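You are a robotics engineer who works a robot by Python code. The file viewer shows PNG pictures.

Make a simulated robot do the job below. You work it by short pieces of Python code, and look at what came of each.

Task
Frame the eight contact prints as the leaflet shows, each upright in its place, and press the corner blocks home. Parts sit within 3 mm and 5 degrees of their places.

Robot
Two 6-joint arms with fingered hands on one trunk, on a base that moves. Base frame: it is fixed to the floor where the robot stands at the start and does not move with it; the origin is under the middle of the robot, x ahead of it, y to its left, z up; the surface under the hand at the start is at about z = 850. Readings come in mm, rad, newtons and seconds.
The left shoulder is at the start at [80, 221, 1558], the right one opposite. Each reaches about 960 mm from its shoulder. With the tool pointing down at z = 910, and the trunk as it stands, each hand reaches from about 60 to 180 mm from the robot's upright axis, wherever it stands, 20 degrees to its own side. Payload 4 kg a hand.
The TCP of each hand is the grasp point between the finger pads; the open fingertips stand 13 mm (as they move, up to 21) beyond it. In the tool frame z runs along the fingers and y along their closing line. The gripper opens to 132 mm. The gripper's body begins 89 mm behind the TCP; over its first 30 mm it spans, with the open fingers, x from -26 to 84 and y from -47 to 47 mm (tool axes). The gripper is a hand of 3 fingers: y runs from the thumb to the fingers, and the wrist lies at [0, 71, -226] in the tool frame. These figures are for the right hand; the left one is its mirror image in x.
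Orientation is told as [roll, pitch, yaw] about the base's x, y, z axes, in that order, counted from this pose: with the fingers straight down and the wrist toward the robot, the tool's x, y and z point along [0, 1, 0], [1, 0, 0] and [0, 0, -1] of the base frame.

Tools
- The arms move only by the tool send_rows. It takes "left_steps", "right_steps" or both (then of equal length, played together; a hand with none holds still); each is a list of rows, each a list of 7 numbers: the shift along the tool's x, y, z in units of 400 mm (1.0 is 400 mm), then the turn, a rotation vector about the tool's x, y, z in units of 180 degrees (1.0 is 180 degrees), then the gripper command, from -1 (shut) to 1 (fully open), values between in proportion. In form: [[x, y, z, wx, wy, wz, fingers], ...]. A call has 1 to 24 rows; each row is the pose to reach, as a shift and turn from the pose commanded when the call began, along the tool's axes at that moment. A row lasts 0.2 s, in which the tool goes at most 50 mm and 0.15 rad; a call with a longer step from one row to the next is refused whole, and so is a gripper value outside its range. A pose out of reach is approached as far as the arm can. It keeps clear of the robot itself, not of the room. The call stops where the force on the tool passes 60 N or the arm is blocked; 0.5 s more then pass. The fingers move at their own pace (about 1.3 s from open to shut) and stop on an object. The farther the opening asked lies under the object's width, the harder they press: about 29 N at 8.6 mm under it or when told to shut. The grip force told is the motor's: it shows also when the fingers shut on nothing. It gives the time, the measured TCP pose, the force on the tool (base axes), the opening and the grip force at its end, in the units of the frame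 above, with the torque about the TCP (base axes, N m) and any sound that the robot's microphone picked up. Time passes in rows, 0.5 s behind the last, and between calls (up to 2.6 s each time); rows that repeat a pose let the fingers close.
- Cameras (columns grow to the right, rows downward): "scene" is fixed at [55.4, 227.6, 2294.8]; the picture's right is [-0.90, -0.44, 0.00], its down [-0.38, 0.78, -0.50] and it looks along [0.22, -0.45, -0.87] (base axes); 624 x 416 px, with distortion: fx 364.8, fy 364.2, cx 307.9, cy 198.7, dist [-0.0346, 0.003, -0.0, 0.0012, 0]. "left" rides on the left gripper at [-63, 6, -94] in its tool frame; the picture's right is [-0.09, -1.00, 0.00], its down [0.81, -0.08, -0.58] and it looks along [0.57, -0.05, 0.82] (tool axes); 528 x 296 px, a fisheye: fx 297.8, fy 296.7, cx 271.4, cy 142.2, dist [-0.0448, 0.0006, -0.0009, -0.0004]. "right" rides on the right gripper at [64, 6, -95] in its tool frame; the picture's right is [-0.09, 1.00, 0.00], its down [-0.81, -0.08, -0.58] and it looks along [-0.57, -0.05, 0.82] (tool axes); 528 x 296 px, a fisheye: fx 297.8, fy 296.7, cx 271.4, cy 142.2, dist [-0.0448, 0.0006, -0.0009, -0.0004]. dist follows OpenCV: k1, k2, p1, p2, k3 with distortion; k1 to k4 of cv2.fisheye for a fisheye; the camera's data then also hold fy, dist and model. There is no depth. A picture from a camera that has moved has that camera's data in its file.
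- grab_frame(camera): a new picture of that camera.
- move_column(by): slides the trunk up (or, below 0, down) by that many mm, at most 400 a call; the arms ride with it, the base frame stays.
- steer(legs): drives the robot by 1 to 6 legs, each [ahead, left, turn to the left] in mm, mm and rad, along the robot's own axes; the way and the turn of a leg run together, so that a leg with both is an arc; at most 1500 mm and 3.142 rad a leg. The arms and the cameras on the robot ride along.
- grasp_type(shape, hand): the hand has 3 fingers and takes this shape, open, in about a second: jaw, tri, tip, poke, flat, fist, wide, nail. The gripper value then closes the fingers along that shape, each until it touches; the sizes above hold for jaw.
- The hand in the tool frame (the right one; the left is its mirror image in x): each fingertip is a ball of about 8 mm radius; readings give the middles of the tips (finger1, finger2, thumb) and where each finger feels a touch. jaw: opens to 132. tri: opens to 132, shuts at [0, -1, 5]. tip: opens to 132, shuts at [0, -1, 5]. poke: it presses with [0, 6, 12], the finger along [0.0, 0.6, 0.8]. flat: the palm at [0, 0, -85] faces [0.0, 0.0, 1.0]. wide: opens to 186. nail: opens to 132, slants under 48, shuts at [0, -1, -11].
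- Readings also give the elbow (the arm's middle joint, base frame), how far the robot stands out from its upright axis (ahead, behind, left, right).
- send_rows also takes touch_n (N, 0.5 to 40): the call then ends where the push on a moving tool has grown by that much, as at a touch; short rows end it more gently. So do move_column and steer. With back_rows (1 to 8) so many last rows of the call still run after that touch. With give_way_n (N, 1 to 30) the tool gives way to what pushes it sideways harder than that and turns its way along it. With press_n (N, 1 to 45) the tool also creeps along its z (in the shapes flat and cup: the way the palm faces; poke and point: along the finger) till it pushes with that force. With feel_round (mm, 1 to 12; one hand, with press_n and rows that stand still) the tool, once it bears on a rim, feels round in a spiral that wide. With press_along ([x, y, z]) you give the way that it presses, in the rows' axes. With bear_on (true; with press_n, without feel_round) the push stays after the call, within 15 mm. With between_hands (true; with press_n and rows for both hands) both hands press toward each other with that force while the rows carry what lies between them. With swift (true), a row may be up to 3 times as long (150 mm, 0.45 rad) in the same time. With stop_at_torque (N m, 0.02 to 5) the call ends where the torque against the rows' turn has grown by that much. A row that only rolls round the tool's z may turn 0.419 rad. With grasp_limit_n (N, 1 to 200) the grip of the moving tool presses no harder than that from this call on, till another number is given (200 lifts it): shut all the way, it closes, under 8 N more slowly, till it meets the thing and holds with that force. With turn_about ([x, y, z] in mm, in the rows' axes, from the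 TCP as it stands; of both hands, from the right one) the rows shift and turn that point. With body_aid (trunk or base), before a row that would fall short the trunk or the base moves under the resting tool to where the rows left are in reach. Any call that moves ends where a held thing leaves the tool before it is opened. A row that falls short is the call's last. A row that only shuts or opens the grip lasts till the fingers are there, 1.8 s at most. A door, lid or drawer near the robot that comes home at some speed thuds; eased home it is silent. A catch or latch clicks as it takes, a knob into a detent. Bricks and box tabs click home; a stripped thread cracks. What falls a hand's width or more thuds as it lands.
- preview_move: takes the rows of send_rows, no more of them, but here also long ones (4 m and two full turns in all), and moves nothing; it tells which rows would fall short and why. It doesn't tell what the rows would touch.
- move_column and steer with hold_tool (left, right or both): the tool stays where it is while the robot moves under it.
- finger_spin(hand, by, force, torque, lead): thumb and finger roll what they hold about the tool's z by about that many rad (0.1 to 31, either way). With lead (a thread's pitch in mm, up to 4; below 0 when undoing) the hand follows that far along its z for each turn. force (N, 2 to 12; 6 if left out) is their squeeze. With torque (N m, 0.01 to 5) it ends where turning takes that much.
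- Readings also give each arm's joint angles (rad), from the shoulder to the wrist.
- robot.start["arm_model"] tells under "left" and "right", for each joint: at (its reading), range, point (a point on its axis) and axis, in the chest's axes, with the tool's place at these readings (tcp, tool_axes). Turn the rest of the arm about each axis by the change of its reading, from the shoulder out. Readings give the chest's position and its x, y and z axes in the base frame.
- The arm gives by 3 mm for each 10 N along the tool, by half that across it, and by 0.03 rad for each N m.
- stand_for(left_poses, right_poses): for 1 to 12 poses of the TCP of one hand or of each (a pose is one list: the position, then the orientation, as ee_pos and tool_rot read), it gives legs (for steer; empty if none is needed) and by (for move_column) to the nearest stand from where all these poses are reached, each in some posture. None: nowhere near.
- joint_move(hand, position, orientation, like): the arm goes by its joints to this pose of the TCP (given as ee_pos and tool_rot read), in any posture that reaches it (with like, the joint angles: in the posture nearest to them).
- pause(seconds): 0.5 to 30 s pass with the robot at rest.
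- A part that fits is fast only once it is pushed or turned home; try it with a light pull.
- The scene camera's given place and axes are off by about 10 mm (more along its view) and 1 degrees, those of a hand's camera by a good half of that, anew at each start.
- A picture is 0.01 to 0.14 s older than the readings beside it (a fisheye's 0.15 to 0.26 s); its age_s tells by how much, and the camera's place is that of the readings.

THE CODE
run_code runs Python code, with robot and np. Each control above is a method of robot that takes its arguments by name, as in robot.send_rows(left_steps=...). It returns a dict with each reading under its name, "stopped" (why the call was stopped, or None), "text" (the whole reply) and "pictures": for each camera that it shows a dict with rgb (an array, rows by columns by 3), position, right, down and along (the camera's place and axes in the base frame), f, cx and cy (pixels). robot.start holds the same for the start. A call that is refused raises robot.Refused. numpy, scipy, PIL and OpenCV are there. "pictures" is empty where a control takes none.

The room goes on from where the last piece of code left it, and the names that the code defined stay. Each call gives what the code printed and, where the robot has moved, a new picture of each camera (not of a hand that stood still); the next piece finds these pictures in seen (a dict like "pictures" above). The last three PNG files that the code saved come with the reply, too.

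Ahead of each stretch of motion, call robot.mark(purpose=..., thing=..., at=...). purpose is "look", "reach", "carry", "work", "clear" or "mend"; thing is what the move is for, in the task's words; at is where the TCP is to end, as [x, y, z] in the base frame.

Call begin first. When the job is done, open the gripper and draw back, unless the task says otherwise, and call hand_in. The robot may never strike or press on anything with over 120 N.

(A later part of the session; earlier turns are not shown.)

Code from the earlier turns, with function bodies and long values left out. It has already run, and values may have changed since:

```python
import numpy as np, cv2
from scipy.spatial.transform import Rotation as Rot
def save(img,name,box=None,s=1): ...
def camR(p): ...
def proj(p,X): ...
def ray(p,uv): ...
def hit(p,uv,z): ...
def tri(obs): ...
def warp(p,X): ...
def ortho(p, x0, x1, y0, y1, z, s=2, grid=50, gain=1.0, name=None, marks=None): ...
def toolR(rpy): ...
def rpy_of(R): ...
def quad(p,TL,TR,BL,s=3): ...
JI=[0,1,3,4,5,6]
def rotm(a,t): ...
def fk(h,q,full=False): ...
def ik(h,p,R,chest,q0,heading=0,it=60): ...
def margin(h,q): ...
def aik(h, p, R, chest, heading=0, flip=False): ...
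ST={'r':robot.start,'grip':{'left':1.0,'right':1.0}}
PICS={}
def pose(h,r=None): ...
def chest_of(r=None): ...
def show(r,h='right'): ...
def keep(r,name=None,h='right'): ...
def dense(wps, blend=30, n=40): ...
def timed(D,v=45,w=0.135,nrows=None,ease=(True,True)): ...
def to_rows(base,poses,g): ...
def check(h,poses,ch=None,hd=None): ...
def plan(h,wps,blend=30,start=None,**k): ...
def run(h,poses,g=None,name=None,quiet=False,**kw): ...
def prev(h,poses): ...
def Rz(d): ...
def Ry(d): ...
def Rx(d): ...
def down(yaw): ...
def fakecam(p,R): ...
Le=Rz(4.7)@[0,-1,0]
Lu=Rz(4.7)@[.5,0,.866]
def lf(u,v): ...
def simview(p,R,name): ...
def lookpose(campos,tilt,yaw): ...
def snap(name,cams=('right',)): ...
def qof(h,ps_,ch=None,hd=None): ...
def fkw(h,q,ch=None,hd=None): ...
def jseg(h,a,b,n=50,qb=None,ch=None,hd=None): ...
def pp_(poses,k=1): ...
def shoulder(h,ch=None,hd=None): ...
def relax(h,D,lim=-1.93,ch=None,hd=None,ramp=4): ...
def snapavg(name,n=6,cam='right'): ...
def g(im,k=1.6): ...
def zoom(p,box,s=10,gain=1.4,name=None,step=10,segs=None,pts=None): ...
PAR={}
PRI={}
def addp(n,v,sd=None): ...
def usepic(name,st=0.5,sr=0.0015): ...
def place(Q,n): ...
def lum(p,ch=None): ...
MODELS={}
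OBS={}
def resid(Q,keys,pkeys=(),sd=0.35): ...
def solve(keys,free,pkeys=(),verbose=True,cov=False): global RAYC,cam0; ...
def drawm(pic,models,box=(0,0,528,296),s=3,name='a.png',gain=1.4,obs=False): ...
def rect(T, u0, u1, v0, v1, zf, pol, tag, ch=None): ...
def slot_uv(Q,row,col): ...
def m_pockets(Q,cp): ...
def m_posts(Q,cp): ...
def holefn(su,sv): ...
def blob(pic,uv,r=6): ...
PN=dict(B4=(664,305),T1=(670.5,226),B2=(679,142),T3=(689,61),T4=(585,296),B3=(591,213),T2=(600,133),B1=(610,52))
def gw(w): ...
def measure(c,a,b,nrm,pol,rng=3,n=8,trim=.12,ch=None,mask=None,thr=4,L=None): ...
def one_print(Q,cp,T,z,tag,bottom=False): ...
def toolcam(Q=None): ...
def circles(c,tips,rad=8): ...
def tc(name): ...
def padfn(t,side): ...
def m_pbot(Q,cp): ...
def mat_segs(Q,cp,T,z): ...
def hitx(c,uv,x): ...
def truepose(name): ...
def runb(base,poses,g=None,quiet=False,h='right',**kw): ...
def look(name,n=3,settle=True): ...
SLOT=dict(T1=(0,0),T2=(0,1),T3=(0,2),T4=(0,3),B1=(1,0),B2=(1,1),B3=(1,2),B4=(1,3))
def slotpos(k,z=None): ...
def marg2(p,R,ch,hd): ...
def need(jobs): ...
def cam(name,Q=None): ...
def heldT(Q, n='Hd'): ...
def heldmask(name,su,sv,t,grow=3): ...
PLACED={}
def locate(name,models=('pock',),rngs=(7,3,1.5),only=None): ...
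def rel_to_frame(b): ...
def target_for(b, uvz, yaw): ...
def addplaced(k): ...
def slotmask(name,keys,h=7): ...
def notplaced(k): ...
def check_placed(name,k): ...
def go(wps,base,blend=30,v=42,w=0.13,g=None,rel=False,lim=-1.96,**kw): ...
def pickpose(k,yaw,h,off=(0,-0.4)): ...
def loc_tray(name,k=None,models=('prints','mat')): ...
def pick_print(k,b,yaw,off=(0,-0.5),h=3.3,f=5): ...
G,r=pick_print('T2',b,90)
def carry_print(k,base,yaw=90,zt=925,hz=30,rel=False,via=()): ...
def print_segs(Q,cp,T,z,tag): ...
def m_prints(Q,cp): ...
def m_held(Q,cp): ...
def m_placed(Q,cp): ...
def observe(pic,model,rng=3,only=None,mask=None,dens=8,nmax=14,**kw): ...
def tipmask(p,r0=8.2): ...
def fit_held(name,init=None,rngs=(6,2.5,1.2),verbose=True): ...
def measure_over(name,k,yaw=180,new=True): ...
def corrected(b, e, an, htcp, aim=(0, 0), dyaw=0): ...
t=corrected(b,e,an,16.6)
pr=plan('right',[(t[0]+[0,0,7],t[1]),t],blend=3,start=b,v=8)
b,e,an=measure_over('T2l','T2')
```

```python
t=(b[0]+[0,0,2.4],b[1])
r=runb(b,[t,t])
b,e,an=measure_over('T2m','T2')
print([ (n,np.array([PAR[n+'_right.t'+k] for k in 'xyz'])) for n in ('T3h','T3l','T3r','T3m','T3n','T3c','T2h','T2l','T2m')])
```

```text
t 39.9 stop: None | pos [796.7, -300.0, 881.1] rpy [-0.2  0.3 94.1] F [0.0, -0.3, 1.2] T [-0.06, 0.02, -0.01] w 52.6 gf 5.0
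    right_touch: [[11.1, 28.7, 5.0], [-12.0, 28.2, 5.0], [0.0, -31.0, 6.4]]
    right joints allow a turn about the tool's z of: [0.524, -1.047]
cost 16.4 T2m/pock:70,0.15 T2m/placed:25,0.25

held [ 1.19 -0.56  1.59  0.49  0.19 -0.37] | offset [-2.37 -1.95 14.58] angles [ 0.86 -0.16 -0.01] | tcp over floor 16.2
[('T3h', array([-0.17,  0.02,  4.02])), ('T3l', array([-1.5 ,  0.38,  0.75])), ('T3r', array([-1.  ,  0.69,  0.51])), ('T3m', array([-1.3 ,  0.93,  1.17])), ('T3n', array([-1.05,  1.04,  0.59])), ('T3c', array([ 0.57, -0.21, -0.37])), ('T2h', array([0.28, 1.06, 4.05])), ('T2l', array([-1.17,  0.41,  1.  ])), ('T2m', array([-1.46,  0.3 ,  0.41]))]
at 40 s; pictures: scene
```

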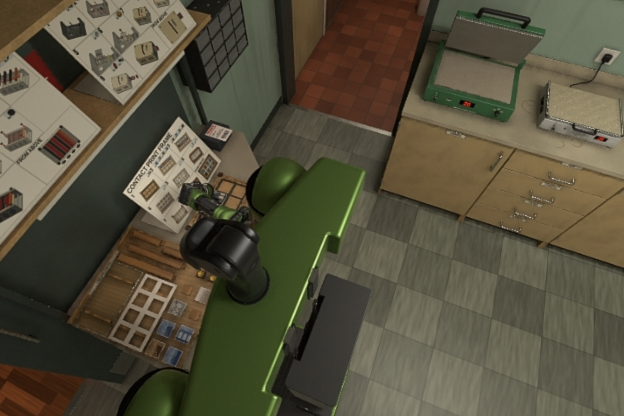

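```python
LOG=[]
def logstate(name,cmd=None):
    LOG.append(dict(name=name,q=np.array(ST['r']['right_joint angles'])[JI],read=pose('right'),true=truepose(name+'_right'),cmd=cmd,chest=chest_of()))
logstate('T2m')
t=corrected(b,e,an,17.6)
r=runb(b,[(b[0]+[0,0,1.4],b[1]),t,t])
b0=b; b,e,an=measure_over('T2n','T2'); logstate('T2n',t)
print('asked',t[0]-b0[0],'got',b[0]-b0[0],'reading',LOG[-1]['read'][0]-LOG[-2]['read'][0],1000*(LOG[-1]['q']-LOG[-2]['q']))
```

```text
t 40.7 stop: None | pos [798.0, -296.8, 882.2] rpy [-0.2 -0.1 94.1] F [-0.6, 0.4, 0.1] T [-0.02, -0.01, -0.01] w 52.5 gf 5.3
    right_touch: [[10.5, 28.0, 4.5], [-11.6, 28.2, 5.2], [0.1, -28.5, 3.8]]
    right joints allow a turn about the tool's z of: [0.524, -1.047]
cost 24.5 T2n/pock:78,0.15 T2n/placed:25,0.29

held [ 1.18 -0.68  1.68  0.44  0.17 -0.32] | offset [-1.7  -1.38 15.95] angles [ 0.41 -0.18 -0.02] | tcp over floor 17.6
asked [2.21 2.13 1.44] got [0.61 0.73 1.46] reading [1.3 3.2 1.1] [-6.  0.  5.  5. -7. -4.]
at 41 s; pictures: scene
```

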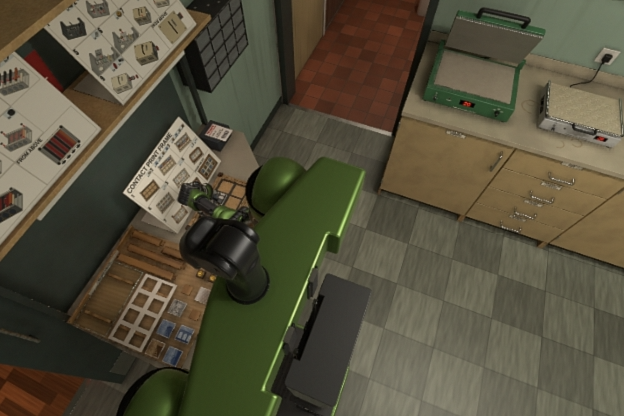

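```python
def patchshift(n1,n2,X,e1,e2,half=22,s=2):
    u,v=np.meshgrid(np.arange(-half*s,half*s)/s,np.arange(-half*s*.6,half*s*.6)/s); G_=X+u[...,None]*e1+v[...,None]*e2
    a=warp(cam(n1),G_).astype(np.float32).mean(2); c_=warp(cam(n2),G_).astype(np.float32).mean(2)
    res=cv2.matchTemplate(c_,a[12:-12,12:-12],cv2.TM_CCOEFF_NORMED); j,i=np.unravel_index(res.argmax(),res.shape)
    def sub(r,k): return k+(0.5*(r[k-1]-r[k+1])/(r[k-1]-2*r[k]+r[k+1]) if 0<k<len(r)-1 else 0)
    return np.round([(sub(res[j],i)-12)/s,(sub(res[:,i],j)-12)/s,res.max()],2)
# leaflet plane from two views of the rosettes in the finished view
X1,_=tri([(cam('T3c_right'),[349.7,245]),(cam('T2h_right'),[282,268.3]),(cam('W1_right'),[287,257])]); print(X1,_)
X2,_=tri([(cam('T3c_right'),[233,233.3]),(cam('T2h_right'),[157.7,248.3]),(cam('W1_right'),[208.7,248.7])]); print(X2,_)
for n in ('T3c','T2h','T2l','T2m','T2n'):
    print(n,patchshift('T2h_right',n+'_right',X1+Le*5,Le,Lu),patchshift('T2h_right',n+'_right',X2+Le*0,Le,Lu))
```

```text
[ 905.59 -291.74  890.76] [array([-0. , -0.6]), array([-0.1,  0.3]), array([0.1, 0.2])]
[ 905.23 -381.19  877.3 ] [array([-0.4, -0.1]), array([-0.3,  0.1]), array([0.4, 0. ])]
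T3c [-0.06  0.37  0.96] [0.04 0.23 0.98]
T2h [-0.01  0.    1.  ] [0.   0.02 1.  ]
T2l [-0.55 -2.49  0.87] [ 0.03 -0.08  1.  ]
T2m [-0.58 -2.61  0.87] [ 0.03 -0.09  0.99]
T2n [-0.5  -2.03  0.9 ] [ 0.02 -0.04  1.  ]
at 41 s; pictures: none, as the robot has not moved
```

```python
def jac(pose_,ch=None,hd=None):
    if ch is None: ch,hd=chest_of()
    q=qof('right',pose_,ch,hd); p,R,pts,axs=fk('right',q,True); Rc=rotm([0,0,1],hd)
    return q,np.vstack([Rc@np.cross(axs,p-pts).T,Rc@axs.T])
def jerr(name):
    p=PICS[name+'_right']; rd=(p['tcp'],p['R']); tr=truepose(name+'_right'); q,J=jac(rd)
    e=np.r_[tr[0]-rd[0],Rot.from_matrix(tr[1]@rd[1].T).as_rotvec()]; return q,e,np.linalg.solve(J,e)
qp=None
for n in ('W1','W2','H1','G1','T3h','T3l','T3r','T3m','T3n','T3c','T2g','T2h','T2l','T2m','T2n'):
    q,e_,d=jerr(n); print('%4s'%n,'e',np.round(e_*[1,1,1,1e3,1e3,1e3],1),'d',np.round(d*1e3,1),'dq',np.round((q-qp)*1e3) if qp is not None else ''); qp=q
```

```text
W1 e [-0.4  0.2 -0.2 -0.2  0.8 -1.8] d [-0.3 -0.4 -0.  -0.8 -1.5  1.3] dq 
  W2 e [ 0.3 -1.  -0.6 -1.6 -4.7 -6. ] d [-0.1 -2.1 -0.7 -7.8  4.2  8.3] dq [-666. -284.  241.  329.  449. -621.]
  H1 e [ 0.4  0.8  0.2 -0.  -0.9  5.2] d [-0.9  1.  -0.6  2.6  1.6 -5. ] dq [ -59.   94. -223.   75.  180. -114.]
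  G1 e [-1.4  0.6  2.1 -0.8 -1.3  3.8] d [-3.1 -5.  11.5  0.7 -5.2 -2.8] dq [  48.   21. -153.    7.  140.  -15.]
 T3h e [-0.   0.7  4.4  1.   3.3  0.3] d [ -1.2  -6.4  24.9   7.4 -17.  -15.6] dq [ 763.  529. -692. -458. -292. 1001.]
 T3l e [-1.5  0.7  1.   2.5  2.2  1.6] d [  0.6  -7.9  17.2   6.7  -7.2 -11.7] dq [ -5.  11. -45. -20.  31.  42.]
 T3r e [-1.5  0.9  1.6  1.9  2.   1.9] d [ -0.  -10.6  23.7   7.5 -10.  -14.1] dq [  1.   6. -16.  -4.   8.   7.]
 T3m e [-1.5  1.1  1.8  1.7  3.2  2.2] d [ -0.6 -10.1  23.5   7.3 -11.4 -14.8] dq [ 0. -3.  6.  2. -1. -2.]
 T3n e [-0.9  0.9  0.6  0.2  3.1  1.3] d [-1.3 -4.1  9.2  2.2 -6.2 -6.1] dq [  1.   0.   6.   7.   2. -19.]
 T3c e [ 0.5  0.8 -0.5 -1.7  1.9 -0.7] d [-2.9  2.3 -5.5 -3.4 -0.9  4.5] dq [ -20. -117.  320.   59. -165. -128.]
 T2g e [-0.7  1.1  0.8  0.9  4.2  6.6] d [-1.7  0.7  1.7  0.7 -1.3 -7.4] dq [-1107.  -254.   305.   113.  -713.   827.]
 T2h e [0.6 1.9 3.8 2.1 6.9 1.5] d [ -3.5   1.3  10.2   5.  -15.4 -11.5] dq [1005.  286. -441. -146.  718. -669.]
 T2l e [-1.8  1.3  0.6  4.1  5.4  0.2] d [-0.4 -4.2  9.9  6.3 -8.5 -9.1] dq [  2.  23. -75. -21.  41.  39.]
 T2m e [-2.   1.2  0.  -1.5  2.4 -0.4] d [-2.2 -7.4 11.9 -0.4 -6.8 -2.3] dq [-1.  3. -4. -0. -1. -0.]
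 T2n e [-2.7 -1.3  0.4 -0.9  4.1 -0.6] d [ 2.8 -6.7 12.1  0.7 -5.7 -8. ] dq [-4.  0.  5.  8. -5. -3.]
at 41 s; pictures: none, as the robot has not moved
```

```python
print(PICS['T2n_right']['age_s'],PICS['T2h_right']['age_s'],PICS['T2n_right']['position'])
b0=b
b,e,an=measure_over('T2o','T2'); print(b[0]-b0[0],PICS['T2o_right']['position'],PICS['T2o_right']['age_s'])
r=keep(robot.pause(seconds=0.5)); show(r)
b,e,an=measure_over('T2p','T2'); print(b[0]-b0[0],PICS['T2p_right']['position'],PICS['T2p_right']['age_s'])
```

```text
0.228 0.228 [ 733.8 -294.5  977.1]
cost 24.7 T2o/pock:78,0.15 T2o/placed:25,0.20

held [ 1.16 -0.7   1.72  0.37  0.14 -0.37] | offset [-1.67 -1.4  15.91] angles [ 0.36 -0.15  0.03] | tcp over floor 17.6
[0. 0. 0.] [ 733.8 -294.5  977.1] 0.228
t 41.2 stop: None | pos [798.1, -296.7, 882.5] rpy [-0.2 -0.2 94.1] F [0.3, 0.1, -0.2] T [0.02, 0.02, -0.01] w 52.5 gf 5.4
    right_touch: [[10.8, 27.9, 5.2], [-12.2, 28.6, 4.9], [0.0, -28.4, 4.3]]
cost 14.9 T2p/pock:77,0.17 T2p/placed:24,0.15

held [ 1.15 -0.71  1.73  0.38  0.12 -0.35] | offset [-0.13  0.95 16.42] angles [ 0.32 -0.1   0.03] | tcp over floor 18.1
[1.36 2.47 0.52] [ 733.9 -294.4  977.3] 0.238
at 41 s; pictures: scene
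```

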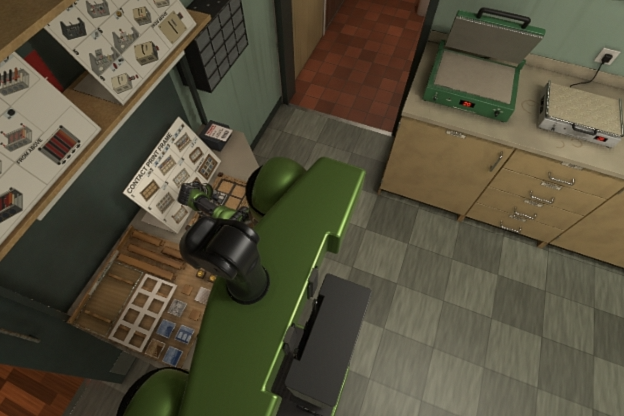

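```python
def look(name,n=3,settle=0.5):
    if settle: keep(robot.pause(seconds=settle))
    p=snapavg(name,n); p['tips']=np.array(ST['r']['right_fingertips']); p['mask']=tipmask(p,9.5); p['settled']=bool(settle); usepic(name+'_right',0.7,0.003)
    for k in 'xyz': PAR[name+'_right.t'+k]=0; PAR[name+'_right.r'+k]=0
    return p
def check_placed(name,k):
    pic=name+'_right'; p=PICS[pic]; tm=tipmask(p,9)
    for rng in (7,3,1.5):
        observe(pic,'pock',rng,only=notplaced,mask=tm|slotmask(name,PLACED),thr=6)
        observe(pic,'placed',min(rng,3),only=lambda s: not s.startswith(k),mask=tm,thr=6)
        solve([(pic,'pock')]+([(pic,'placed')] if rng<5 else []),[pic+'.*'],verbose=False)
    for rng in (6,2.5,1.2):
        observe(pic,'placed',rng,only=lambda s: s.startswith(k),mask=tm,thr=6,dens=4,nmax=16,trim=.05)
        solve([(pic,'placed')],[k+'p.*'],verbose=rng==1.2)
    b=truepose(pic); print('true',b[0],np.degrees(rpy_of(b[1])),'read',p['tcp']); return b
def release_print(k,b,e,an,h,aim=(0,0)):
    t=corrected(b,e,an,h,aim)
    r=runb(b,[t]*5,g=[-1]*4+[gw(62)]); ST['cmd']=t
    addplaced(k); look(k+'r'); b=check_placed(k+'r',k)
    drawm(k+'r_right',['placed'],(120,20,420,220),4,name='a.png',gain=1.2); return b
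b=release_print('T2',b,e,an,17.6)
```

```text
t 42.9 stop: None | pos [798.3, -296.8, 882.4] rpy [-0.2 -0.2 94.1] F [0.0, -0.3, -0.6] T [-0.02, -0.04, -0.03] w 60.7 gf 0.1
    right joints allow a turn about the tool's z of: [0.524, -1.047]
cost 46.5 T2r/placed:133,0.33
T2p.u=0.50(0.05) T2p.v=-0.12(0.03) T2p.a=0.09(0.08) T2p.z=4.34(0.09) T2p.tu=-0.13(0.06) T2p.tv=0.02(0.10)
true [ 797.27 -296.63  882.38] [-0.03 -0.04 94.12] read [ 798.3 -296.8  882.4]
at 43 s; pictures: scene, right, a.png
```

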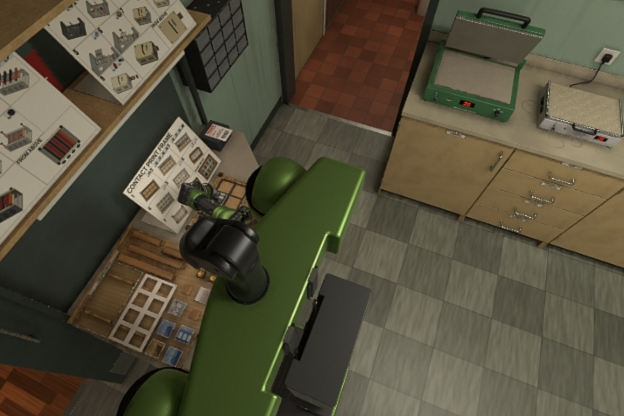

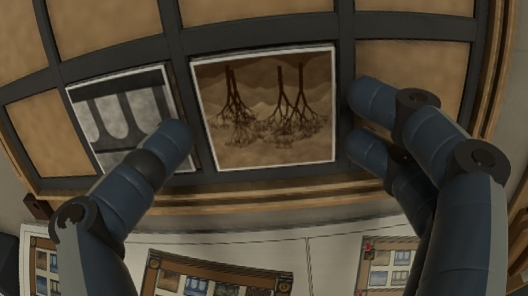

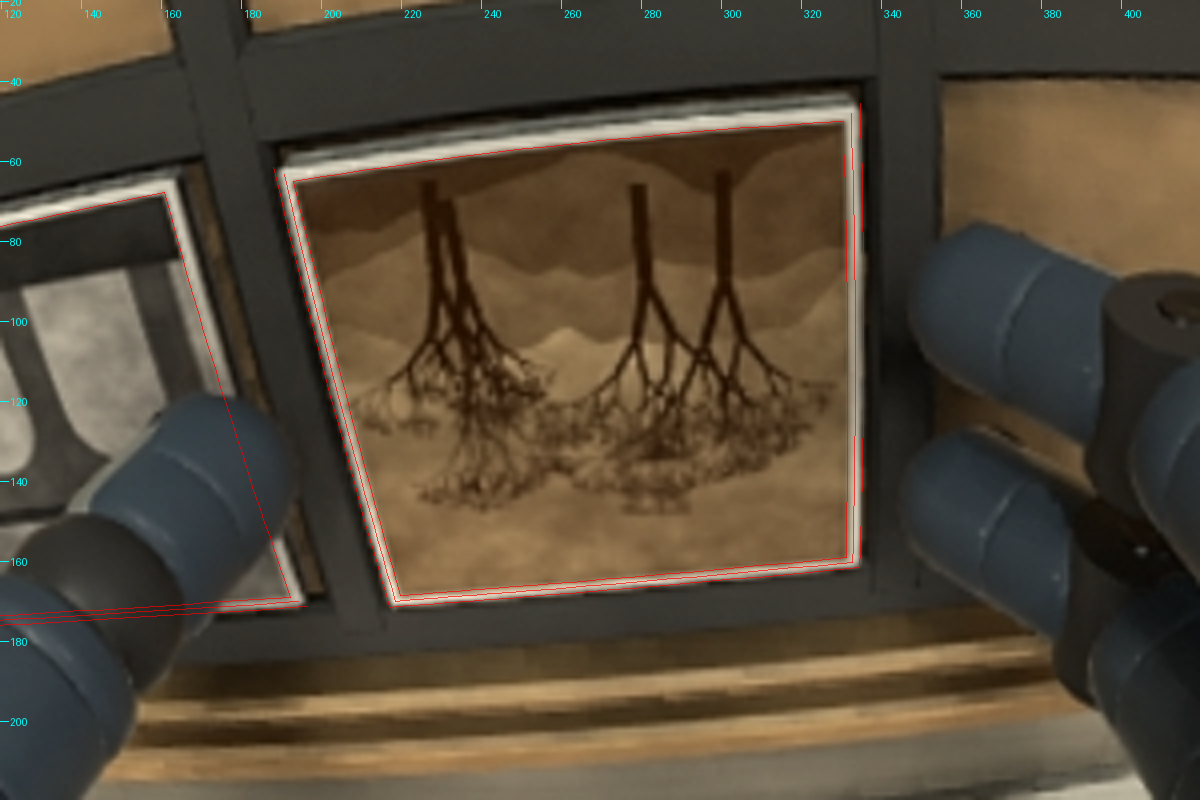

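```python
for n,v in dict(ru=74,rv=135,rt=2.5,rh=9,tu=87.5,tv=148.5,tw=1.5,th=3,ou=100,ov=161,oh=9).items(): addp('R.'+n,v)
def m_rim(Q,cp):
    T=place(Q,'F'); z=Q['F.z']; ru,rv,rt=Q['R.ru'],Q['R.rv'],Q['R.rt']; o={}
    o.update(rect(T,-ru,ru,-rv,rv,lambda m,N: z+Q['R.rh'] if (cp-m)@N>0 else None,1,'it',(1,0,0)))
    o.update(rect(T,-ru,ru,-rv,rv,lambda m,N: z+Q['R.rh'] if (cp-m)@N<-40 else None,1,'if',(1,0,0)))
    o.update(rect(T,-ru-rt,ru+rt,-rv-rt,rv+rt,lambda m,N: z+Q['R.rh'] if (cp-m)@N>20 else None,-1,'ot',(1,0,0)))
    return o
MODELS['rim']=m_rim
RP=['start_right','drive1_right','W1_right','T3c_right','T2h_right','T3h_right']
for n in RP[3:]:
    PICS[n]['mask2']=tipmask(PICS[n],10)|(heldmask(n[:-6],29,29,4.5,8) if n[2]=='h' else False)
for rng in (3,1.5):
    print([observe(n,'rim',rng,mask=PICS[n].get('mask2'),thr=6,trim=.05,nmax=24) for n in RP])
    solve([(n,'rim') for n in RP],['R.ru','R.rv','R.rt','R.rh'])
drawm('T3c_right',['rim'],name='a.png'); drawm('drive1_right',['rim'],(100,160,350,296),6,name='b.png');drawm('start_right',['rim'],(340,0,528,150),7,name='c.png')
```

```text
[85, 42, 97, 34, 17, 18]
cost 40.5 start/rim:85,0.17 drive1/rim:42,0.38 W1/rim:97,0.19 T3c/rim:34,0.12 T2h/rim:17,0.14 T3h/rim:18,0.07
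R.ru=74.29(0.03) R.rv=135.01(0.04) R.rt=3.21(0.05) R.rh=7.81(0.04)
[85, 43, 97, 34, 18, 17]
cost 38.9 start/rim:85,0.15 drive1/rim:43,0.44 W1/rim:97,0.15 T3c/rim:34,0.15 T2h/rim:18,0.16 T3h/rim:17,0.00
R.ru=74.28(0.03) R.rv=135.01(0.04) R.rt=3.21(0.05) R.rh=7.81(0.04)
at 43 s; pictures: a.png, b.png, c.png
```

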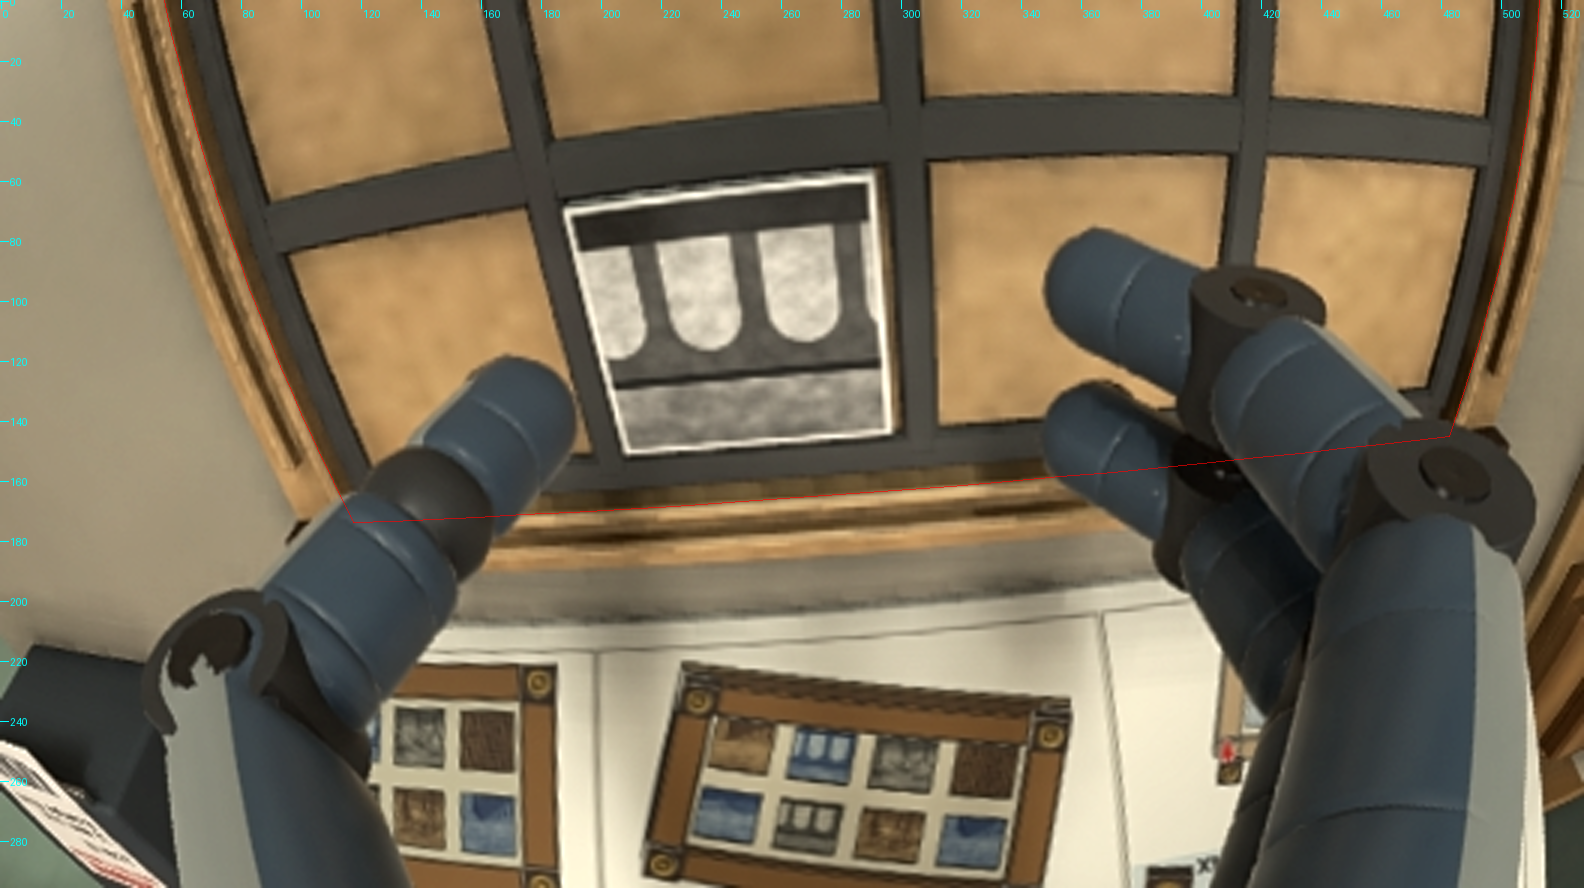

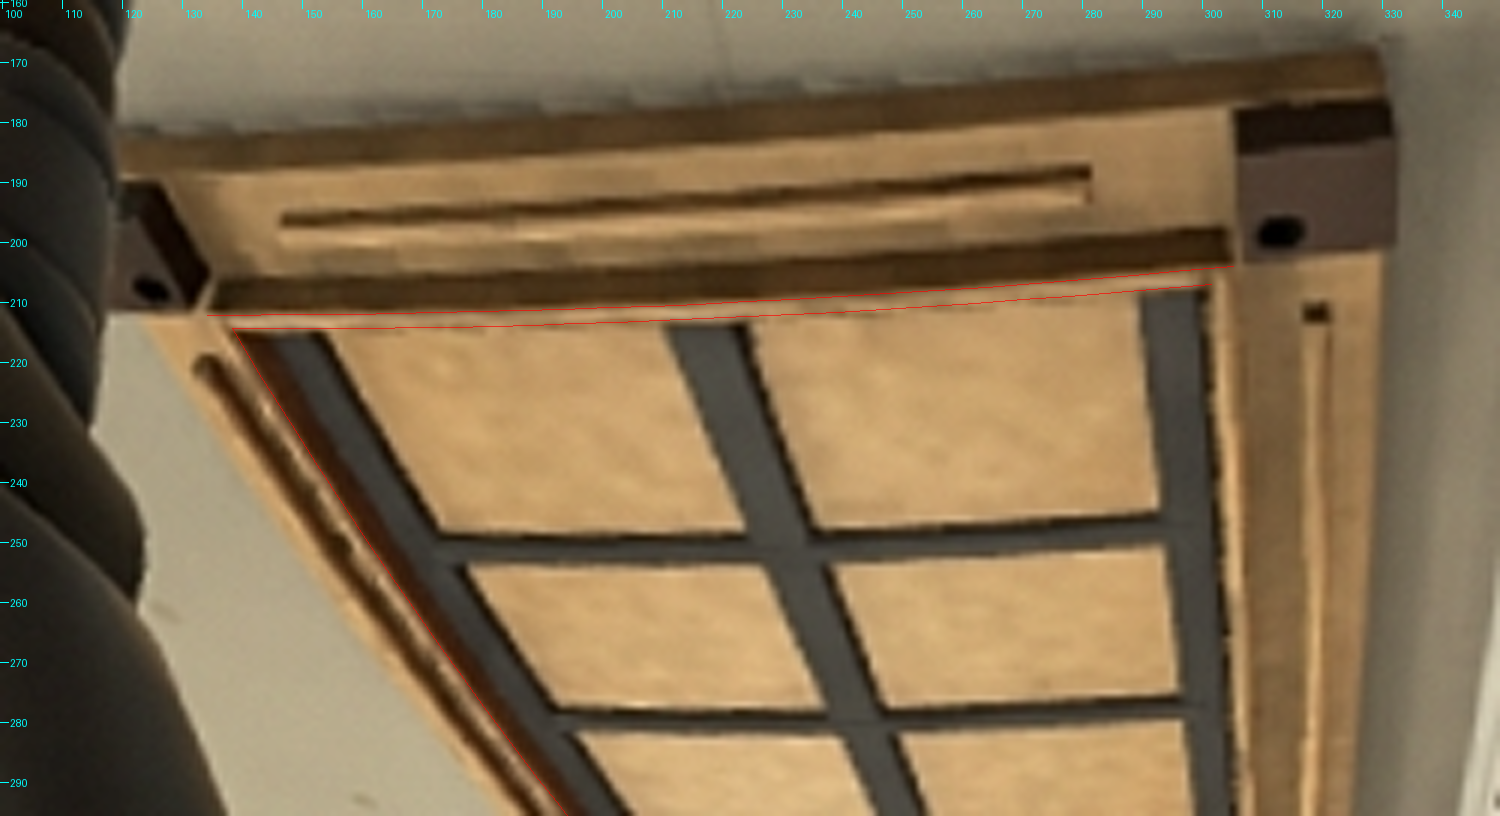

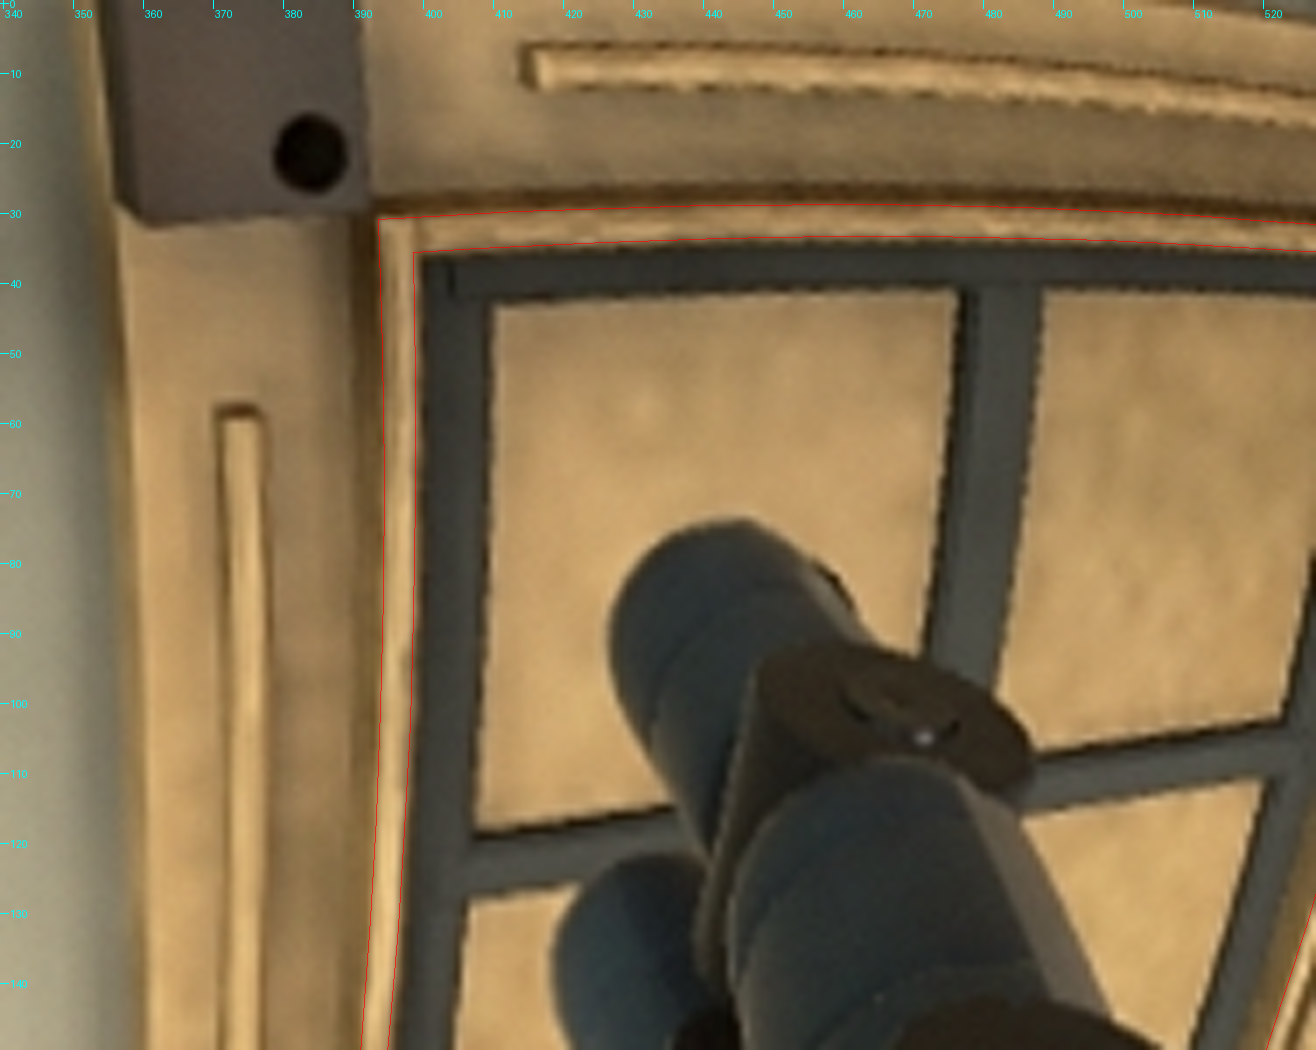

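```python
def reach_print(k,base,yaw,thing,zt=922,hh=24,off=(0,-0.5),via=(),rel=False,open_=62):
    Hh=pickpose(k,yaw,hh,off); a=base[0].copy(); a[2]=zt-8; c=Hh[0].copy(); c[2]=zt-4
    d=a-c; d[2]=0; c=c+d/np.linalg.norm(d)*25
    robot.mark(purpose='reach',thing=thing,at=list(pickpose(k,yaw,3.5)[0]))
    r=go([(a,base[1])]+list(via)+[(c,Hh[1]),Hh],base,blend=26,rel=rel,g=gw(open_))
    p=look(k+'g'); b=loc_tray(k+'g',k); drawm(k+'g_right',['prints','mat'],name='a.png'); print(ST['r']['right_fingertips']); return b
b=reach_print('T1',b,90,'blue pier print')
```

```text
rows 16 margin 0.17 jump 0.13 every row is in reach
t 47.3 stop: None | pos [678.2, 216.7, 897.2] rpy [-0.2  0.2 95.5] F [-1.0, -0.3, 1.4] T [0.01, -0.01, 0.0] w 60.9 gf 0.1
    right joints allow a turn about the tool's z of: [1.396, -2.094]
cost 162.8 T1g/prints:122,0.31 T1g/mat:159,0.62
T1.x=672.65(0.07) T1.y=217.12(0.07) T1.a=5.78(0.11)
true [677.35 218.57 896.69] [-0.12  0.05 95.67] reading [678.3 216.7 897.2]
[[11.9, 39.4, 4.7], [-12.5, 38.0, 5.3], [-0.1, -40.1, 4.2]]
at 48 s; pictures: scene, right, a.png
```

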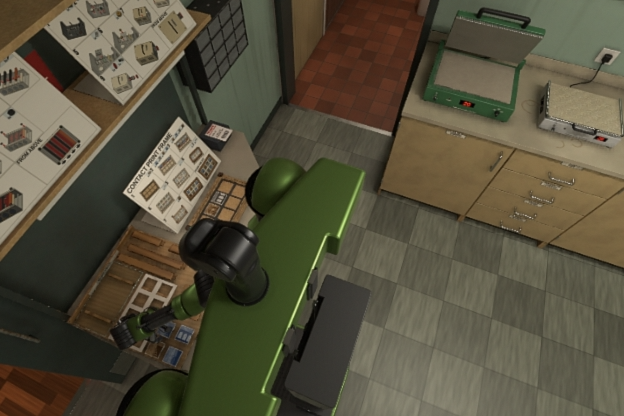

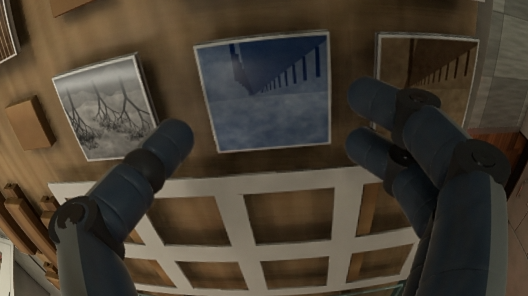

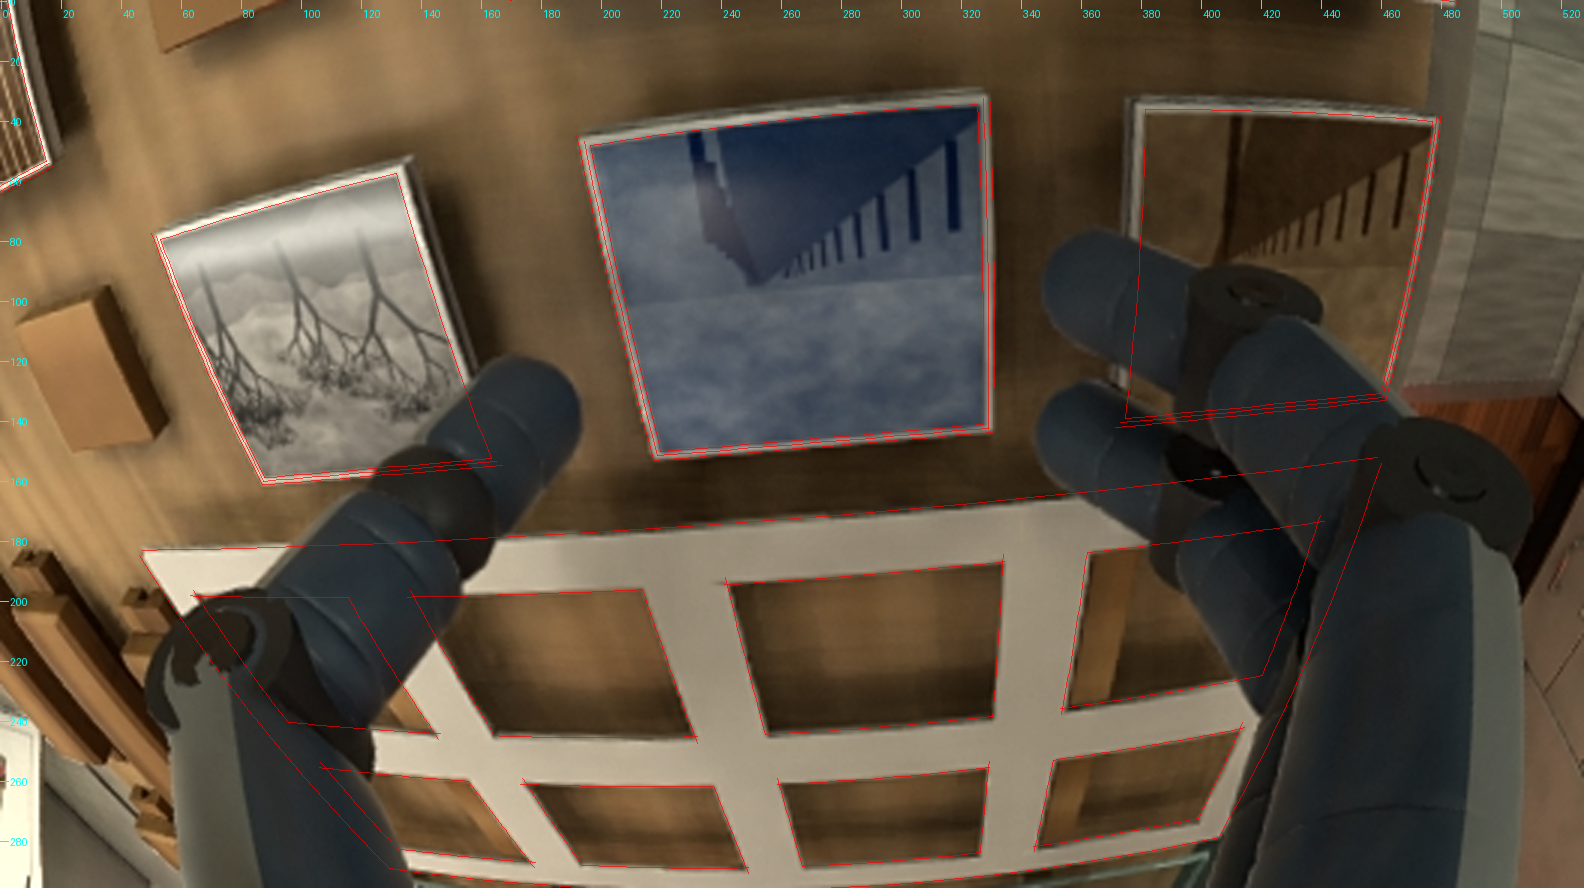

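```python
def pick_print(k,b,yaw,off=(0,-0.5),h=3.6,f=5):
    G=pickpose(k,yaw,h,off)
    pr=plan('right',[(G[0]+[0,0,14],G[1]),G],blend=4,start=b,v=10)
    print('margin',check('right',pr)[0].min())
    r=runb(b,pr+[G,G,G],g=[ST['grip']['right']]*(len(pr)+2)+[-1],grasp_limit_n=f); ST['cmd']=G
    p=look(k+'c',settle=0); fit_held(k+'c',(off[0],-0.8,2.5,0,0,0)); return G,r
G,r=pick_print('T1',b,90)
```

```text
margin 0.26450640430281447
t 50.4 stop: None | pos [670.3, 216.1, 878.3] rpy [-0.1 -0.1 96. ] F [0.8, 0.4, 0.6] T [-0.02, 0.04, 0.02] w 52.5 gf 5.1
    right_touch: [[11.9, 28.1, 6.4], [-10.8, 28.1, 6.1], [0.1, -28.1, 6.5]]
    right joints allow a turn about the tool's z of: [0.349, -2.094]
cost 46.1 T1/held:131,0.30
Hd.x=-2.64(0.06) Hd.y=-0.98(0.03) Hd.z=4.41(0.09) Hd.p=-0.23(0.16) Hd.q=0.12(0.11) Hd.a=0.46(0.08)
at 50 s; pictures: scene, right
```

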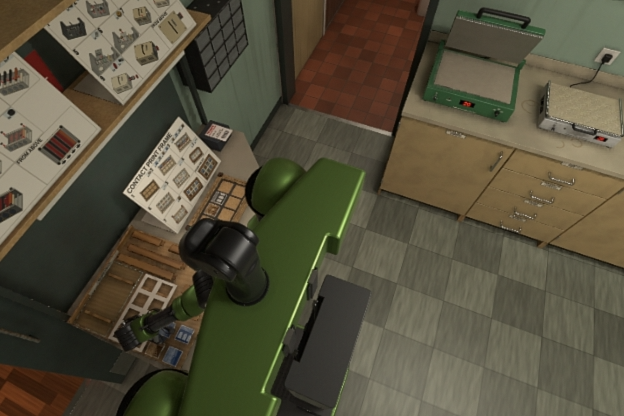

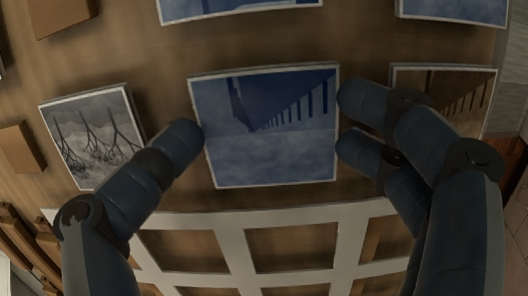

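```python
robot.mark(purpose='carry',thing='blue pier print',at=list(slotpos('T1',886)))
U=(G[0]+[0,0,14],G[1])
r=runb(G,plan('right',[U],start=G,v=8)); p=look('T1u',settle=0); fit_held('T1u')
```

```text
t 51.6 stop: stopped in row 4 (right hand): the held thing left the tool; the commanded pose is now the measured one | pos [669.6, 216.9, 887.0] rpy [-0.1 -0.1 96.1] F [0.5, -0.9, 0.9] T [0.02, -0.02, -0.02] w 32.0 gf 0.1
    right joints allow a turn about the tool's z of: [4.014, -2.094]
    stopped in row 4 (right hand): the held thing left the tool; the commanded pose is now the measured one
cost 17.3 T1/held:23,0.63
Hd.x=-0.92(10.00) Hd.y=-2.13(1.05) Hd.z=7.03(2.81) Hd.p=-6.22(2.72) Hd.q=-0.98(2.89) Hd.a=-0.63(1.02)
at 52 s; pictures: scene, right
```

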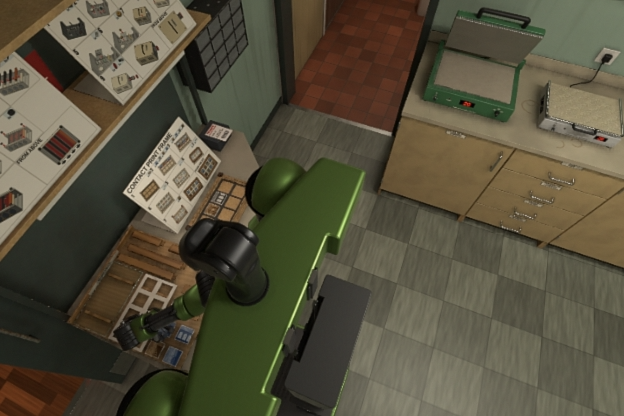

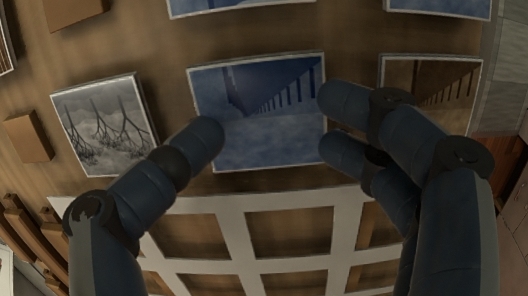

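```python
robot.mark(purpose='mend',thing='blue pier print',at=list(pickpose('T1',90,2.2)[0]))
b=pose('right'); t=(b[0]+[1,0,3],b[1])
r=runb(b,[t,t,t],g=[gw(40),gw(62),gw(62)])
for c_ in 'xya': PRI['T1.'+c_]=(PAR['T1.'+c_],4)
def loc_tray(name,k=None,models=('prints',)):
    pic=name+'_right'
    for rng in (9,4,1.5):
        n=[observe(pic,m_,rng,thr=8) for m_ in models]
        solve([(pic,m_) for m_ in models],[pic+'.*']+([k+'.*'] if (k and rng<5) else []),verbose=rng==1.5)
    b=truepose(pic); print('true',b[0],np.degrees(rpy_of(b[1])),'reading',PICS[pic]['tcp']); return b
p=look('T1g2'); b=loc_tray('T1g2','T1'); drawm('T1g2_right',['prints'],name='a.png'); print(ST['r']['right_fingertips'])
```

```text
t 52.8 stop: None | pos [669.9, 216.4, 889.4] rpy [-0.1 -0.1 96.1] F [0.6, 0.0, -0.1] T [0.01, 0.02, -0.01] w 61.3 gf 0.1
    right joints allow a turn about the tool's z of: [4.014, -2.094]
cost 66.8 T1g2/prints:149,0.42
T1.x=672.20(0.07) T1.y=214.08(0.09) T1.a=7.00(0.11)
true [669.82 216.5  890.37] [ 0.1  -0.25 96.28] reading [670.  216.4 889.4]
[[12.3, 39.2, 4.7], [-12.0, 39.3, 5.6], [0.3, -39.8, 3.8]]
at 53 s; pictures: scene, right, a.png
```

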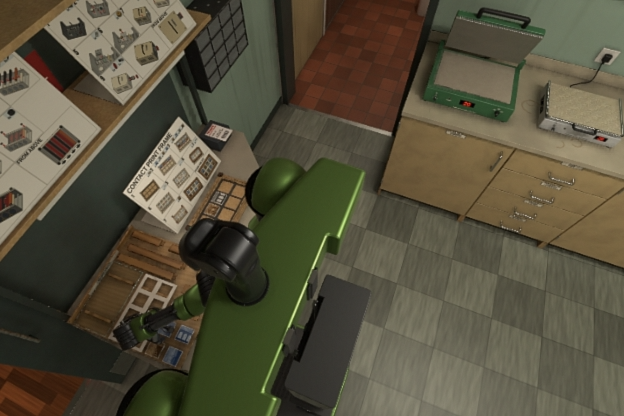

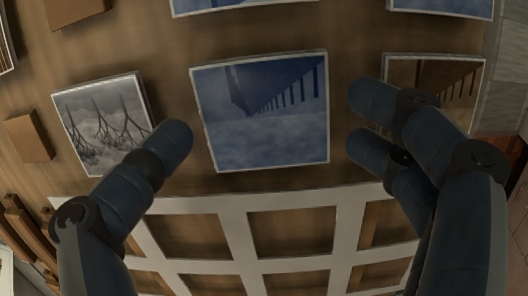

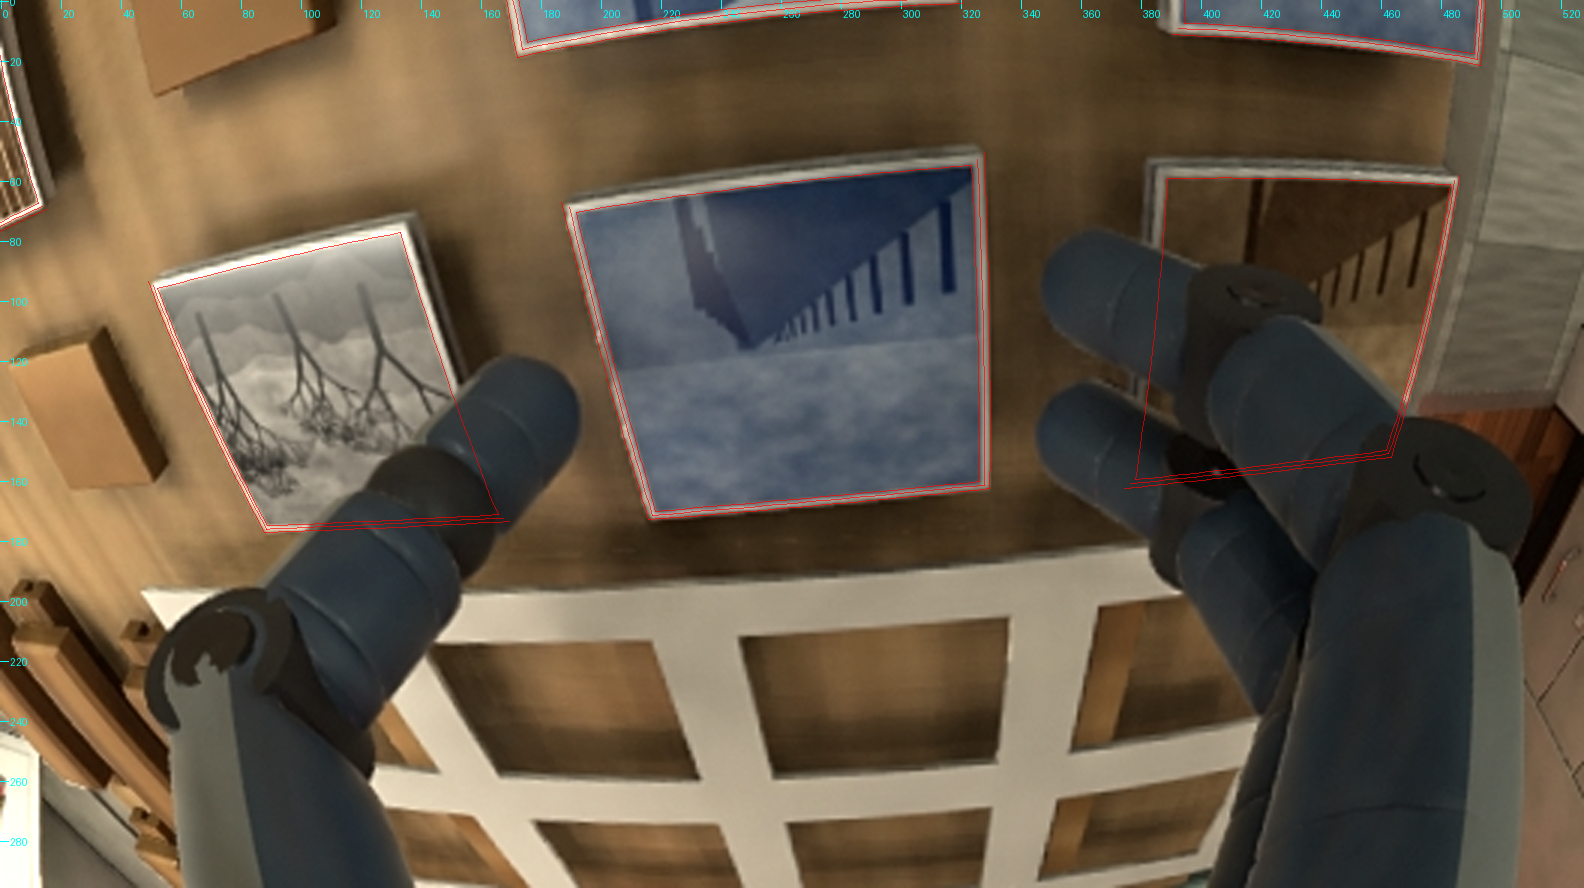

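```python
def pick_print(k,b,yaw,off=(0,-0.5),h=2.0,f=5):
    G=pickpose(k,yaw,h,off)
    pr=plan('right',[(G[0]+[0,0,min(14,b[0][2]-G[0][2]-2)],G[1]),G],blend=4,start=b,v=10)
    r=runb(b,pr+[G],quiet=True); p=look(k+'d'); fit_held(k+'d',(off[0],off[1],h,0,0,0))
    d=np.array([PAR['Hd.x']-off[0],0,PAR['Hd.z']-h])
    if abs(d[0])>4 or abs(d[2])>2.5 or abs(PAR['Hd.y']-off[1])>3: raise SystemExit('look first')
    rows=[]
    if abs(d[0])>1.2 or abs(d[2])>0.6:
        G2=(G[0]+G[1]@(d*[.8,0,1]),G[1]); rows=[G2,G2]; print('trim',d)
    else: G2=G
    r=runb(G,rows+[G2],g=[ST['grip']['right']]*len(rows)+[-1],grasp_limit_n=f); ST['cmd']=G2
    p=look(k+'c',settle=0); fit_held(k+'c',(off[0],-0.8,h,0,0,0)); return G2,r
G,r=pick_print('T1',b,90)
```

```text
cost 73.0 T1/held:173,0.44
Hd.x=1.06(0.04) Hd.y=-1.10(0.03) Hd.z=1.38(0.07) Hd.p=0.03(0.16) Hd.q=-0.03(0.09) Hd.a=-0.34(0.07)
trim [ 1.06  0.   -0.62]
t 57.2 stop: None | pos [672.6, 214.0, 874.5] rpy [ 0.1  0.  96.3] F [0.1, 1.1, -0.8] T [0.01, 0.0, -0.02] w 52.5 gf 5.0
    right_touch: [[11.3, 28.4, 4.8], [-12.5, 28.6, 5.4], [-0.4, -27.3, 4.1]]
    right joints allow a turn about the tool's z of: [0.349, -1.92]
cost 49.1 T1/held:131,0.30
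Hd.x=-0.13(0.06) Hd.y=-0.99(0.04) Hd.z=1.52(0.09) Hd.p=0.01(0.15) Hd.q=0.01(0.10) Hd.a=0.00(0.08)
at 57 s; pictures: scene, right
```

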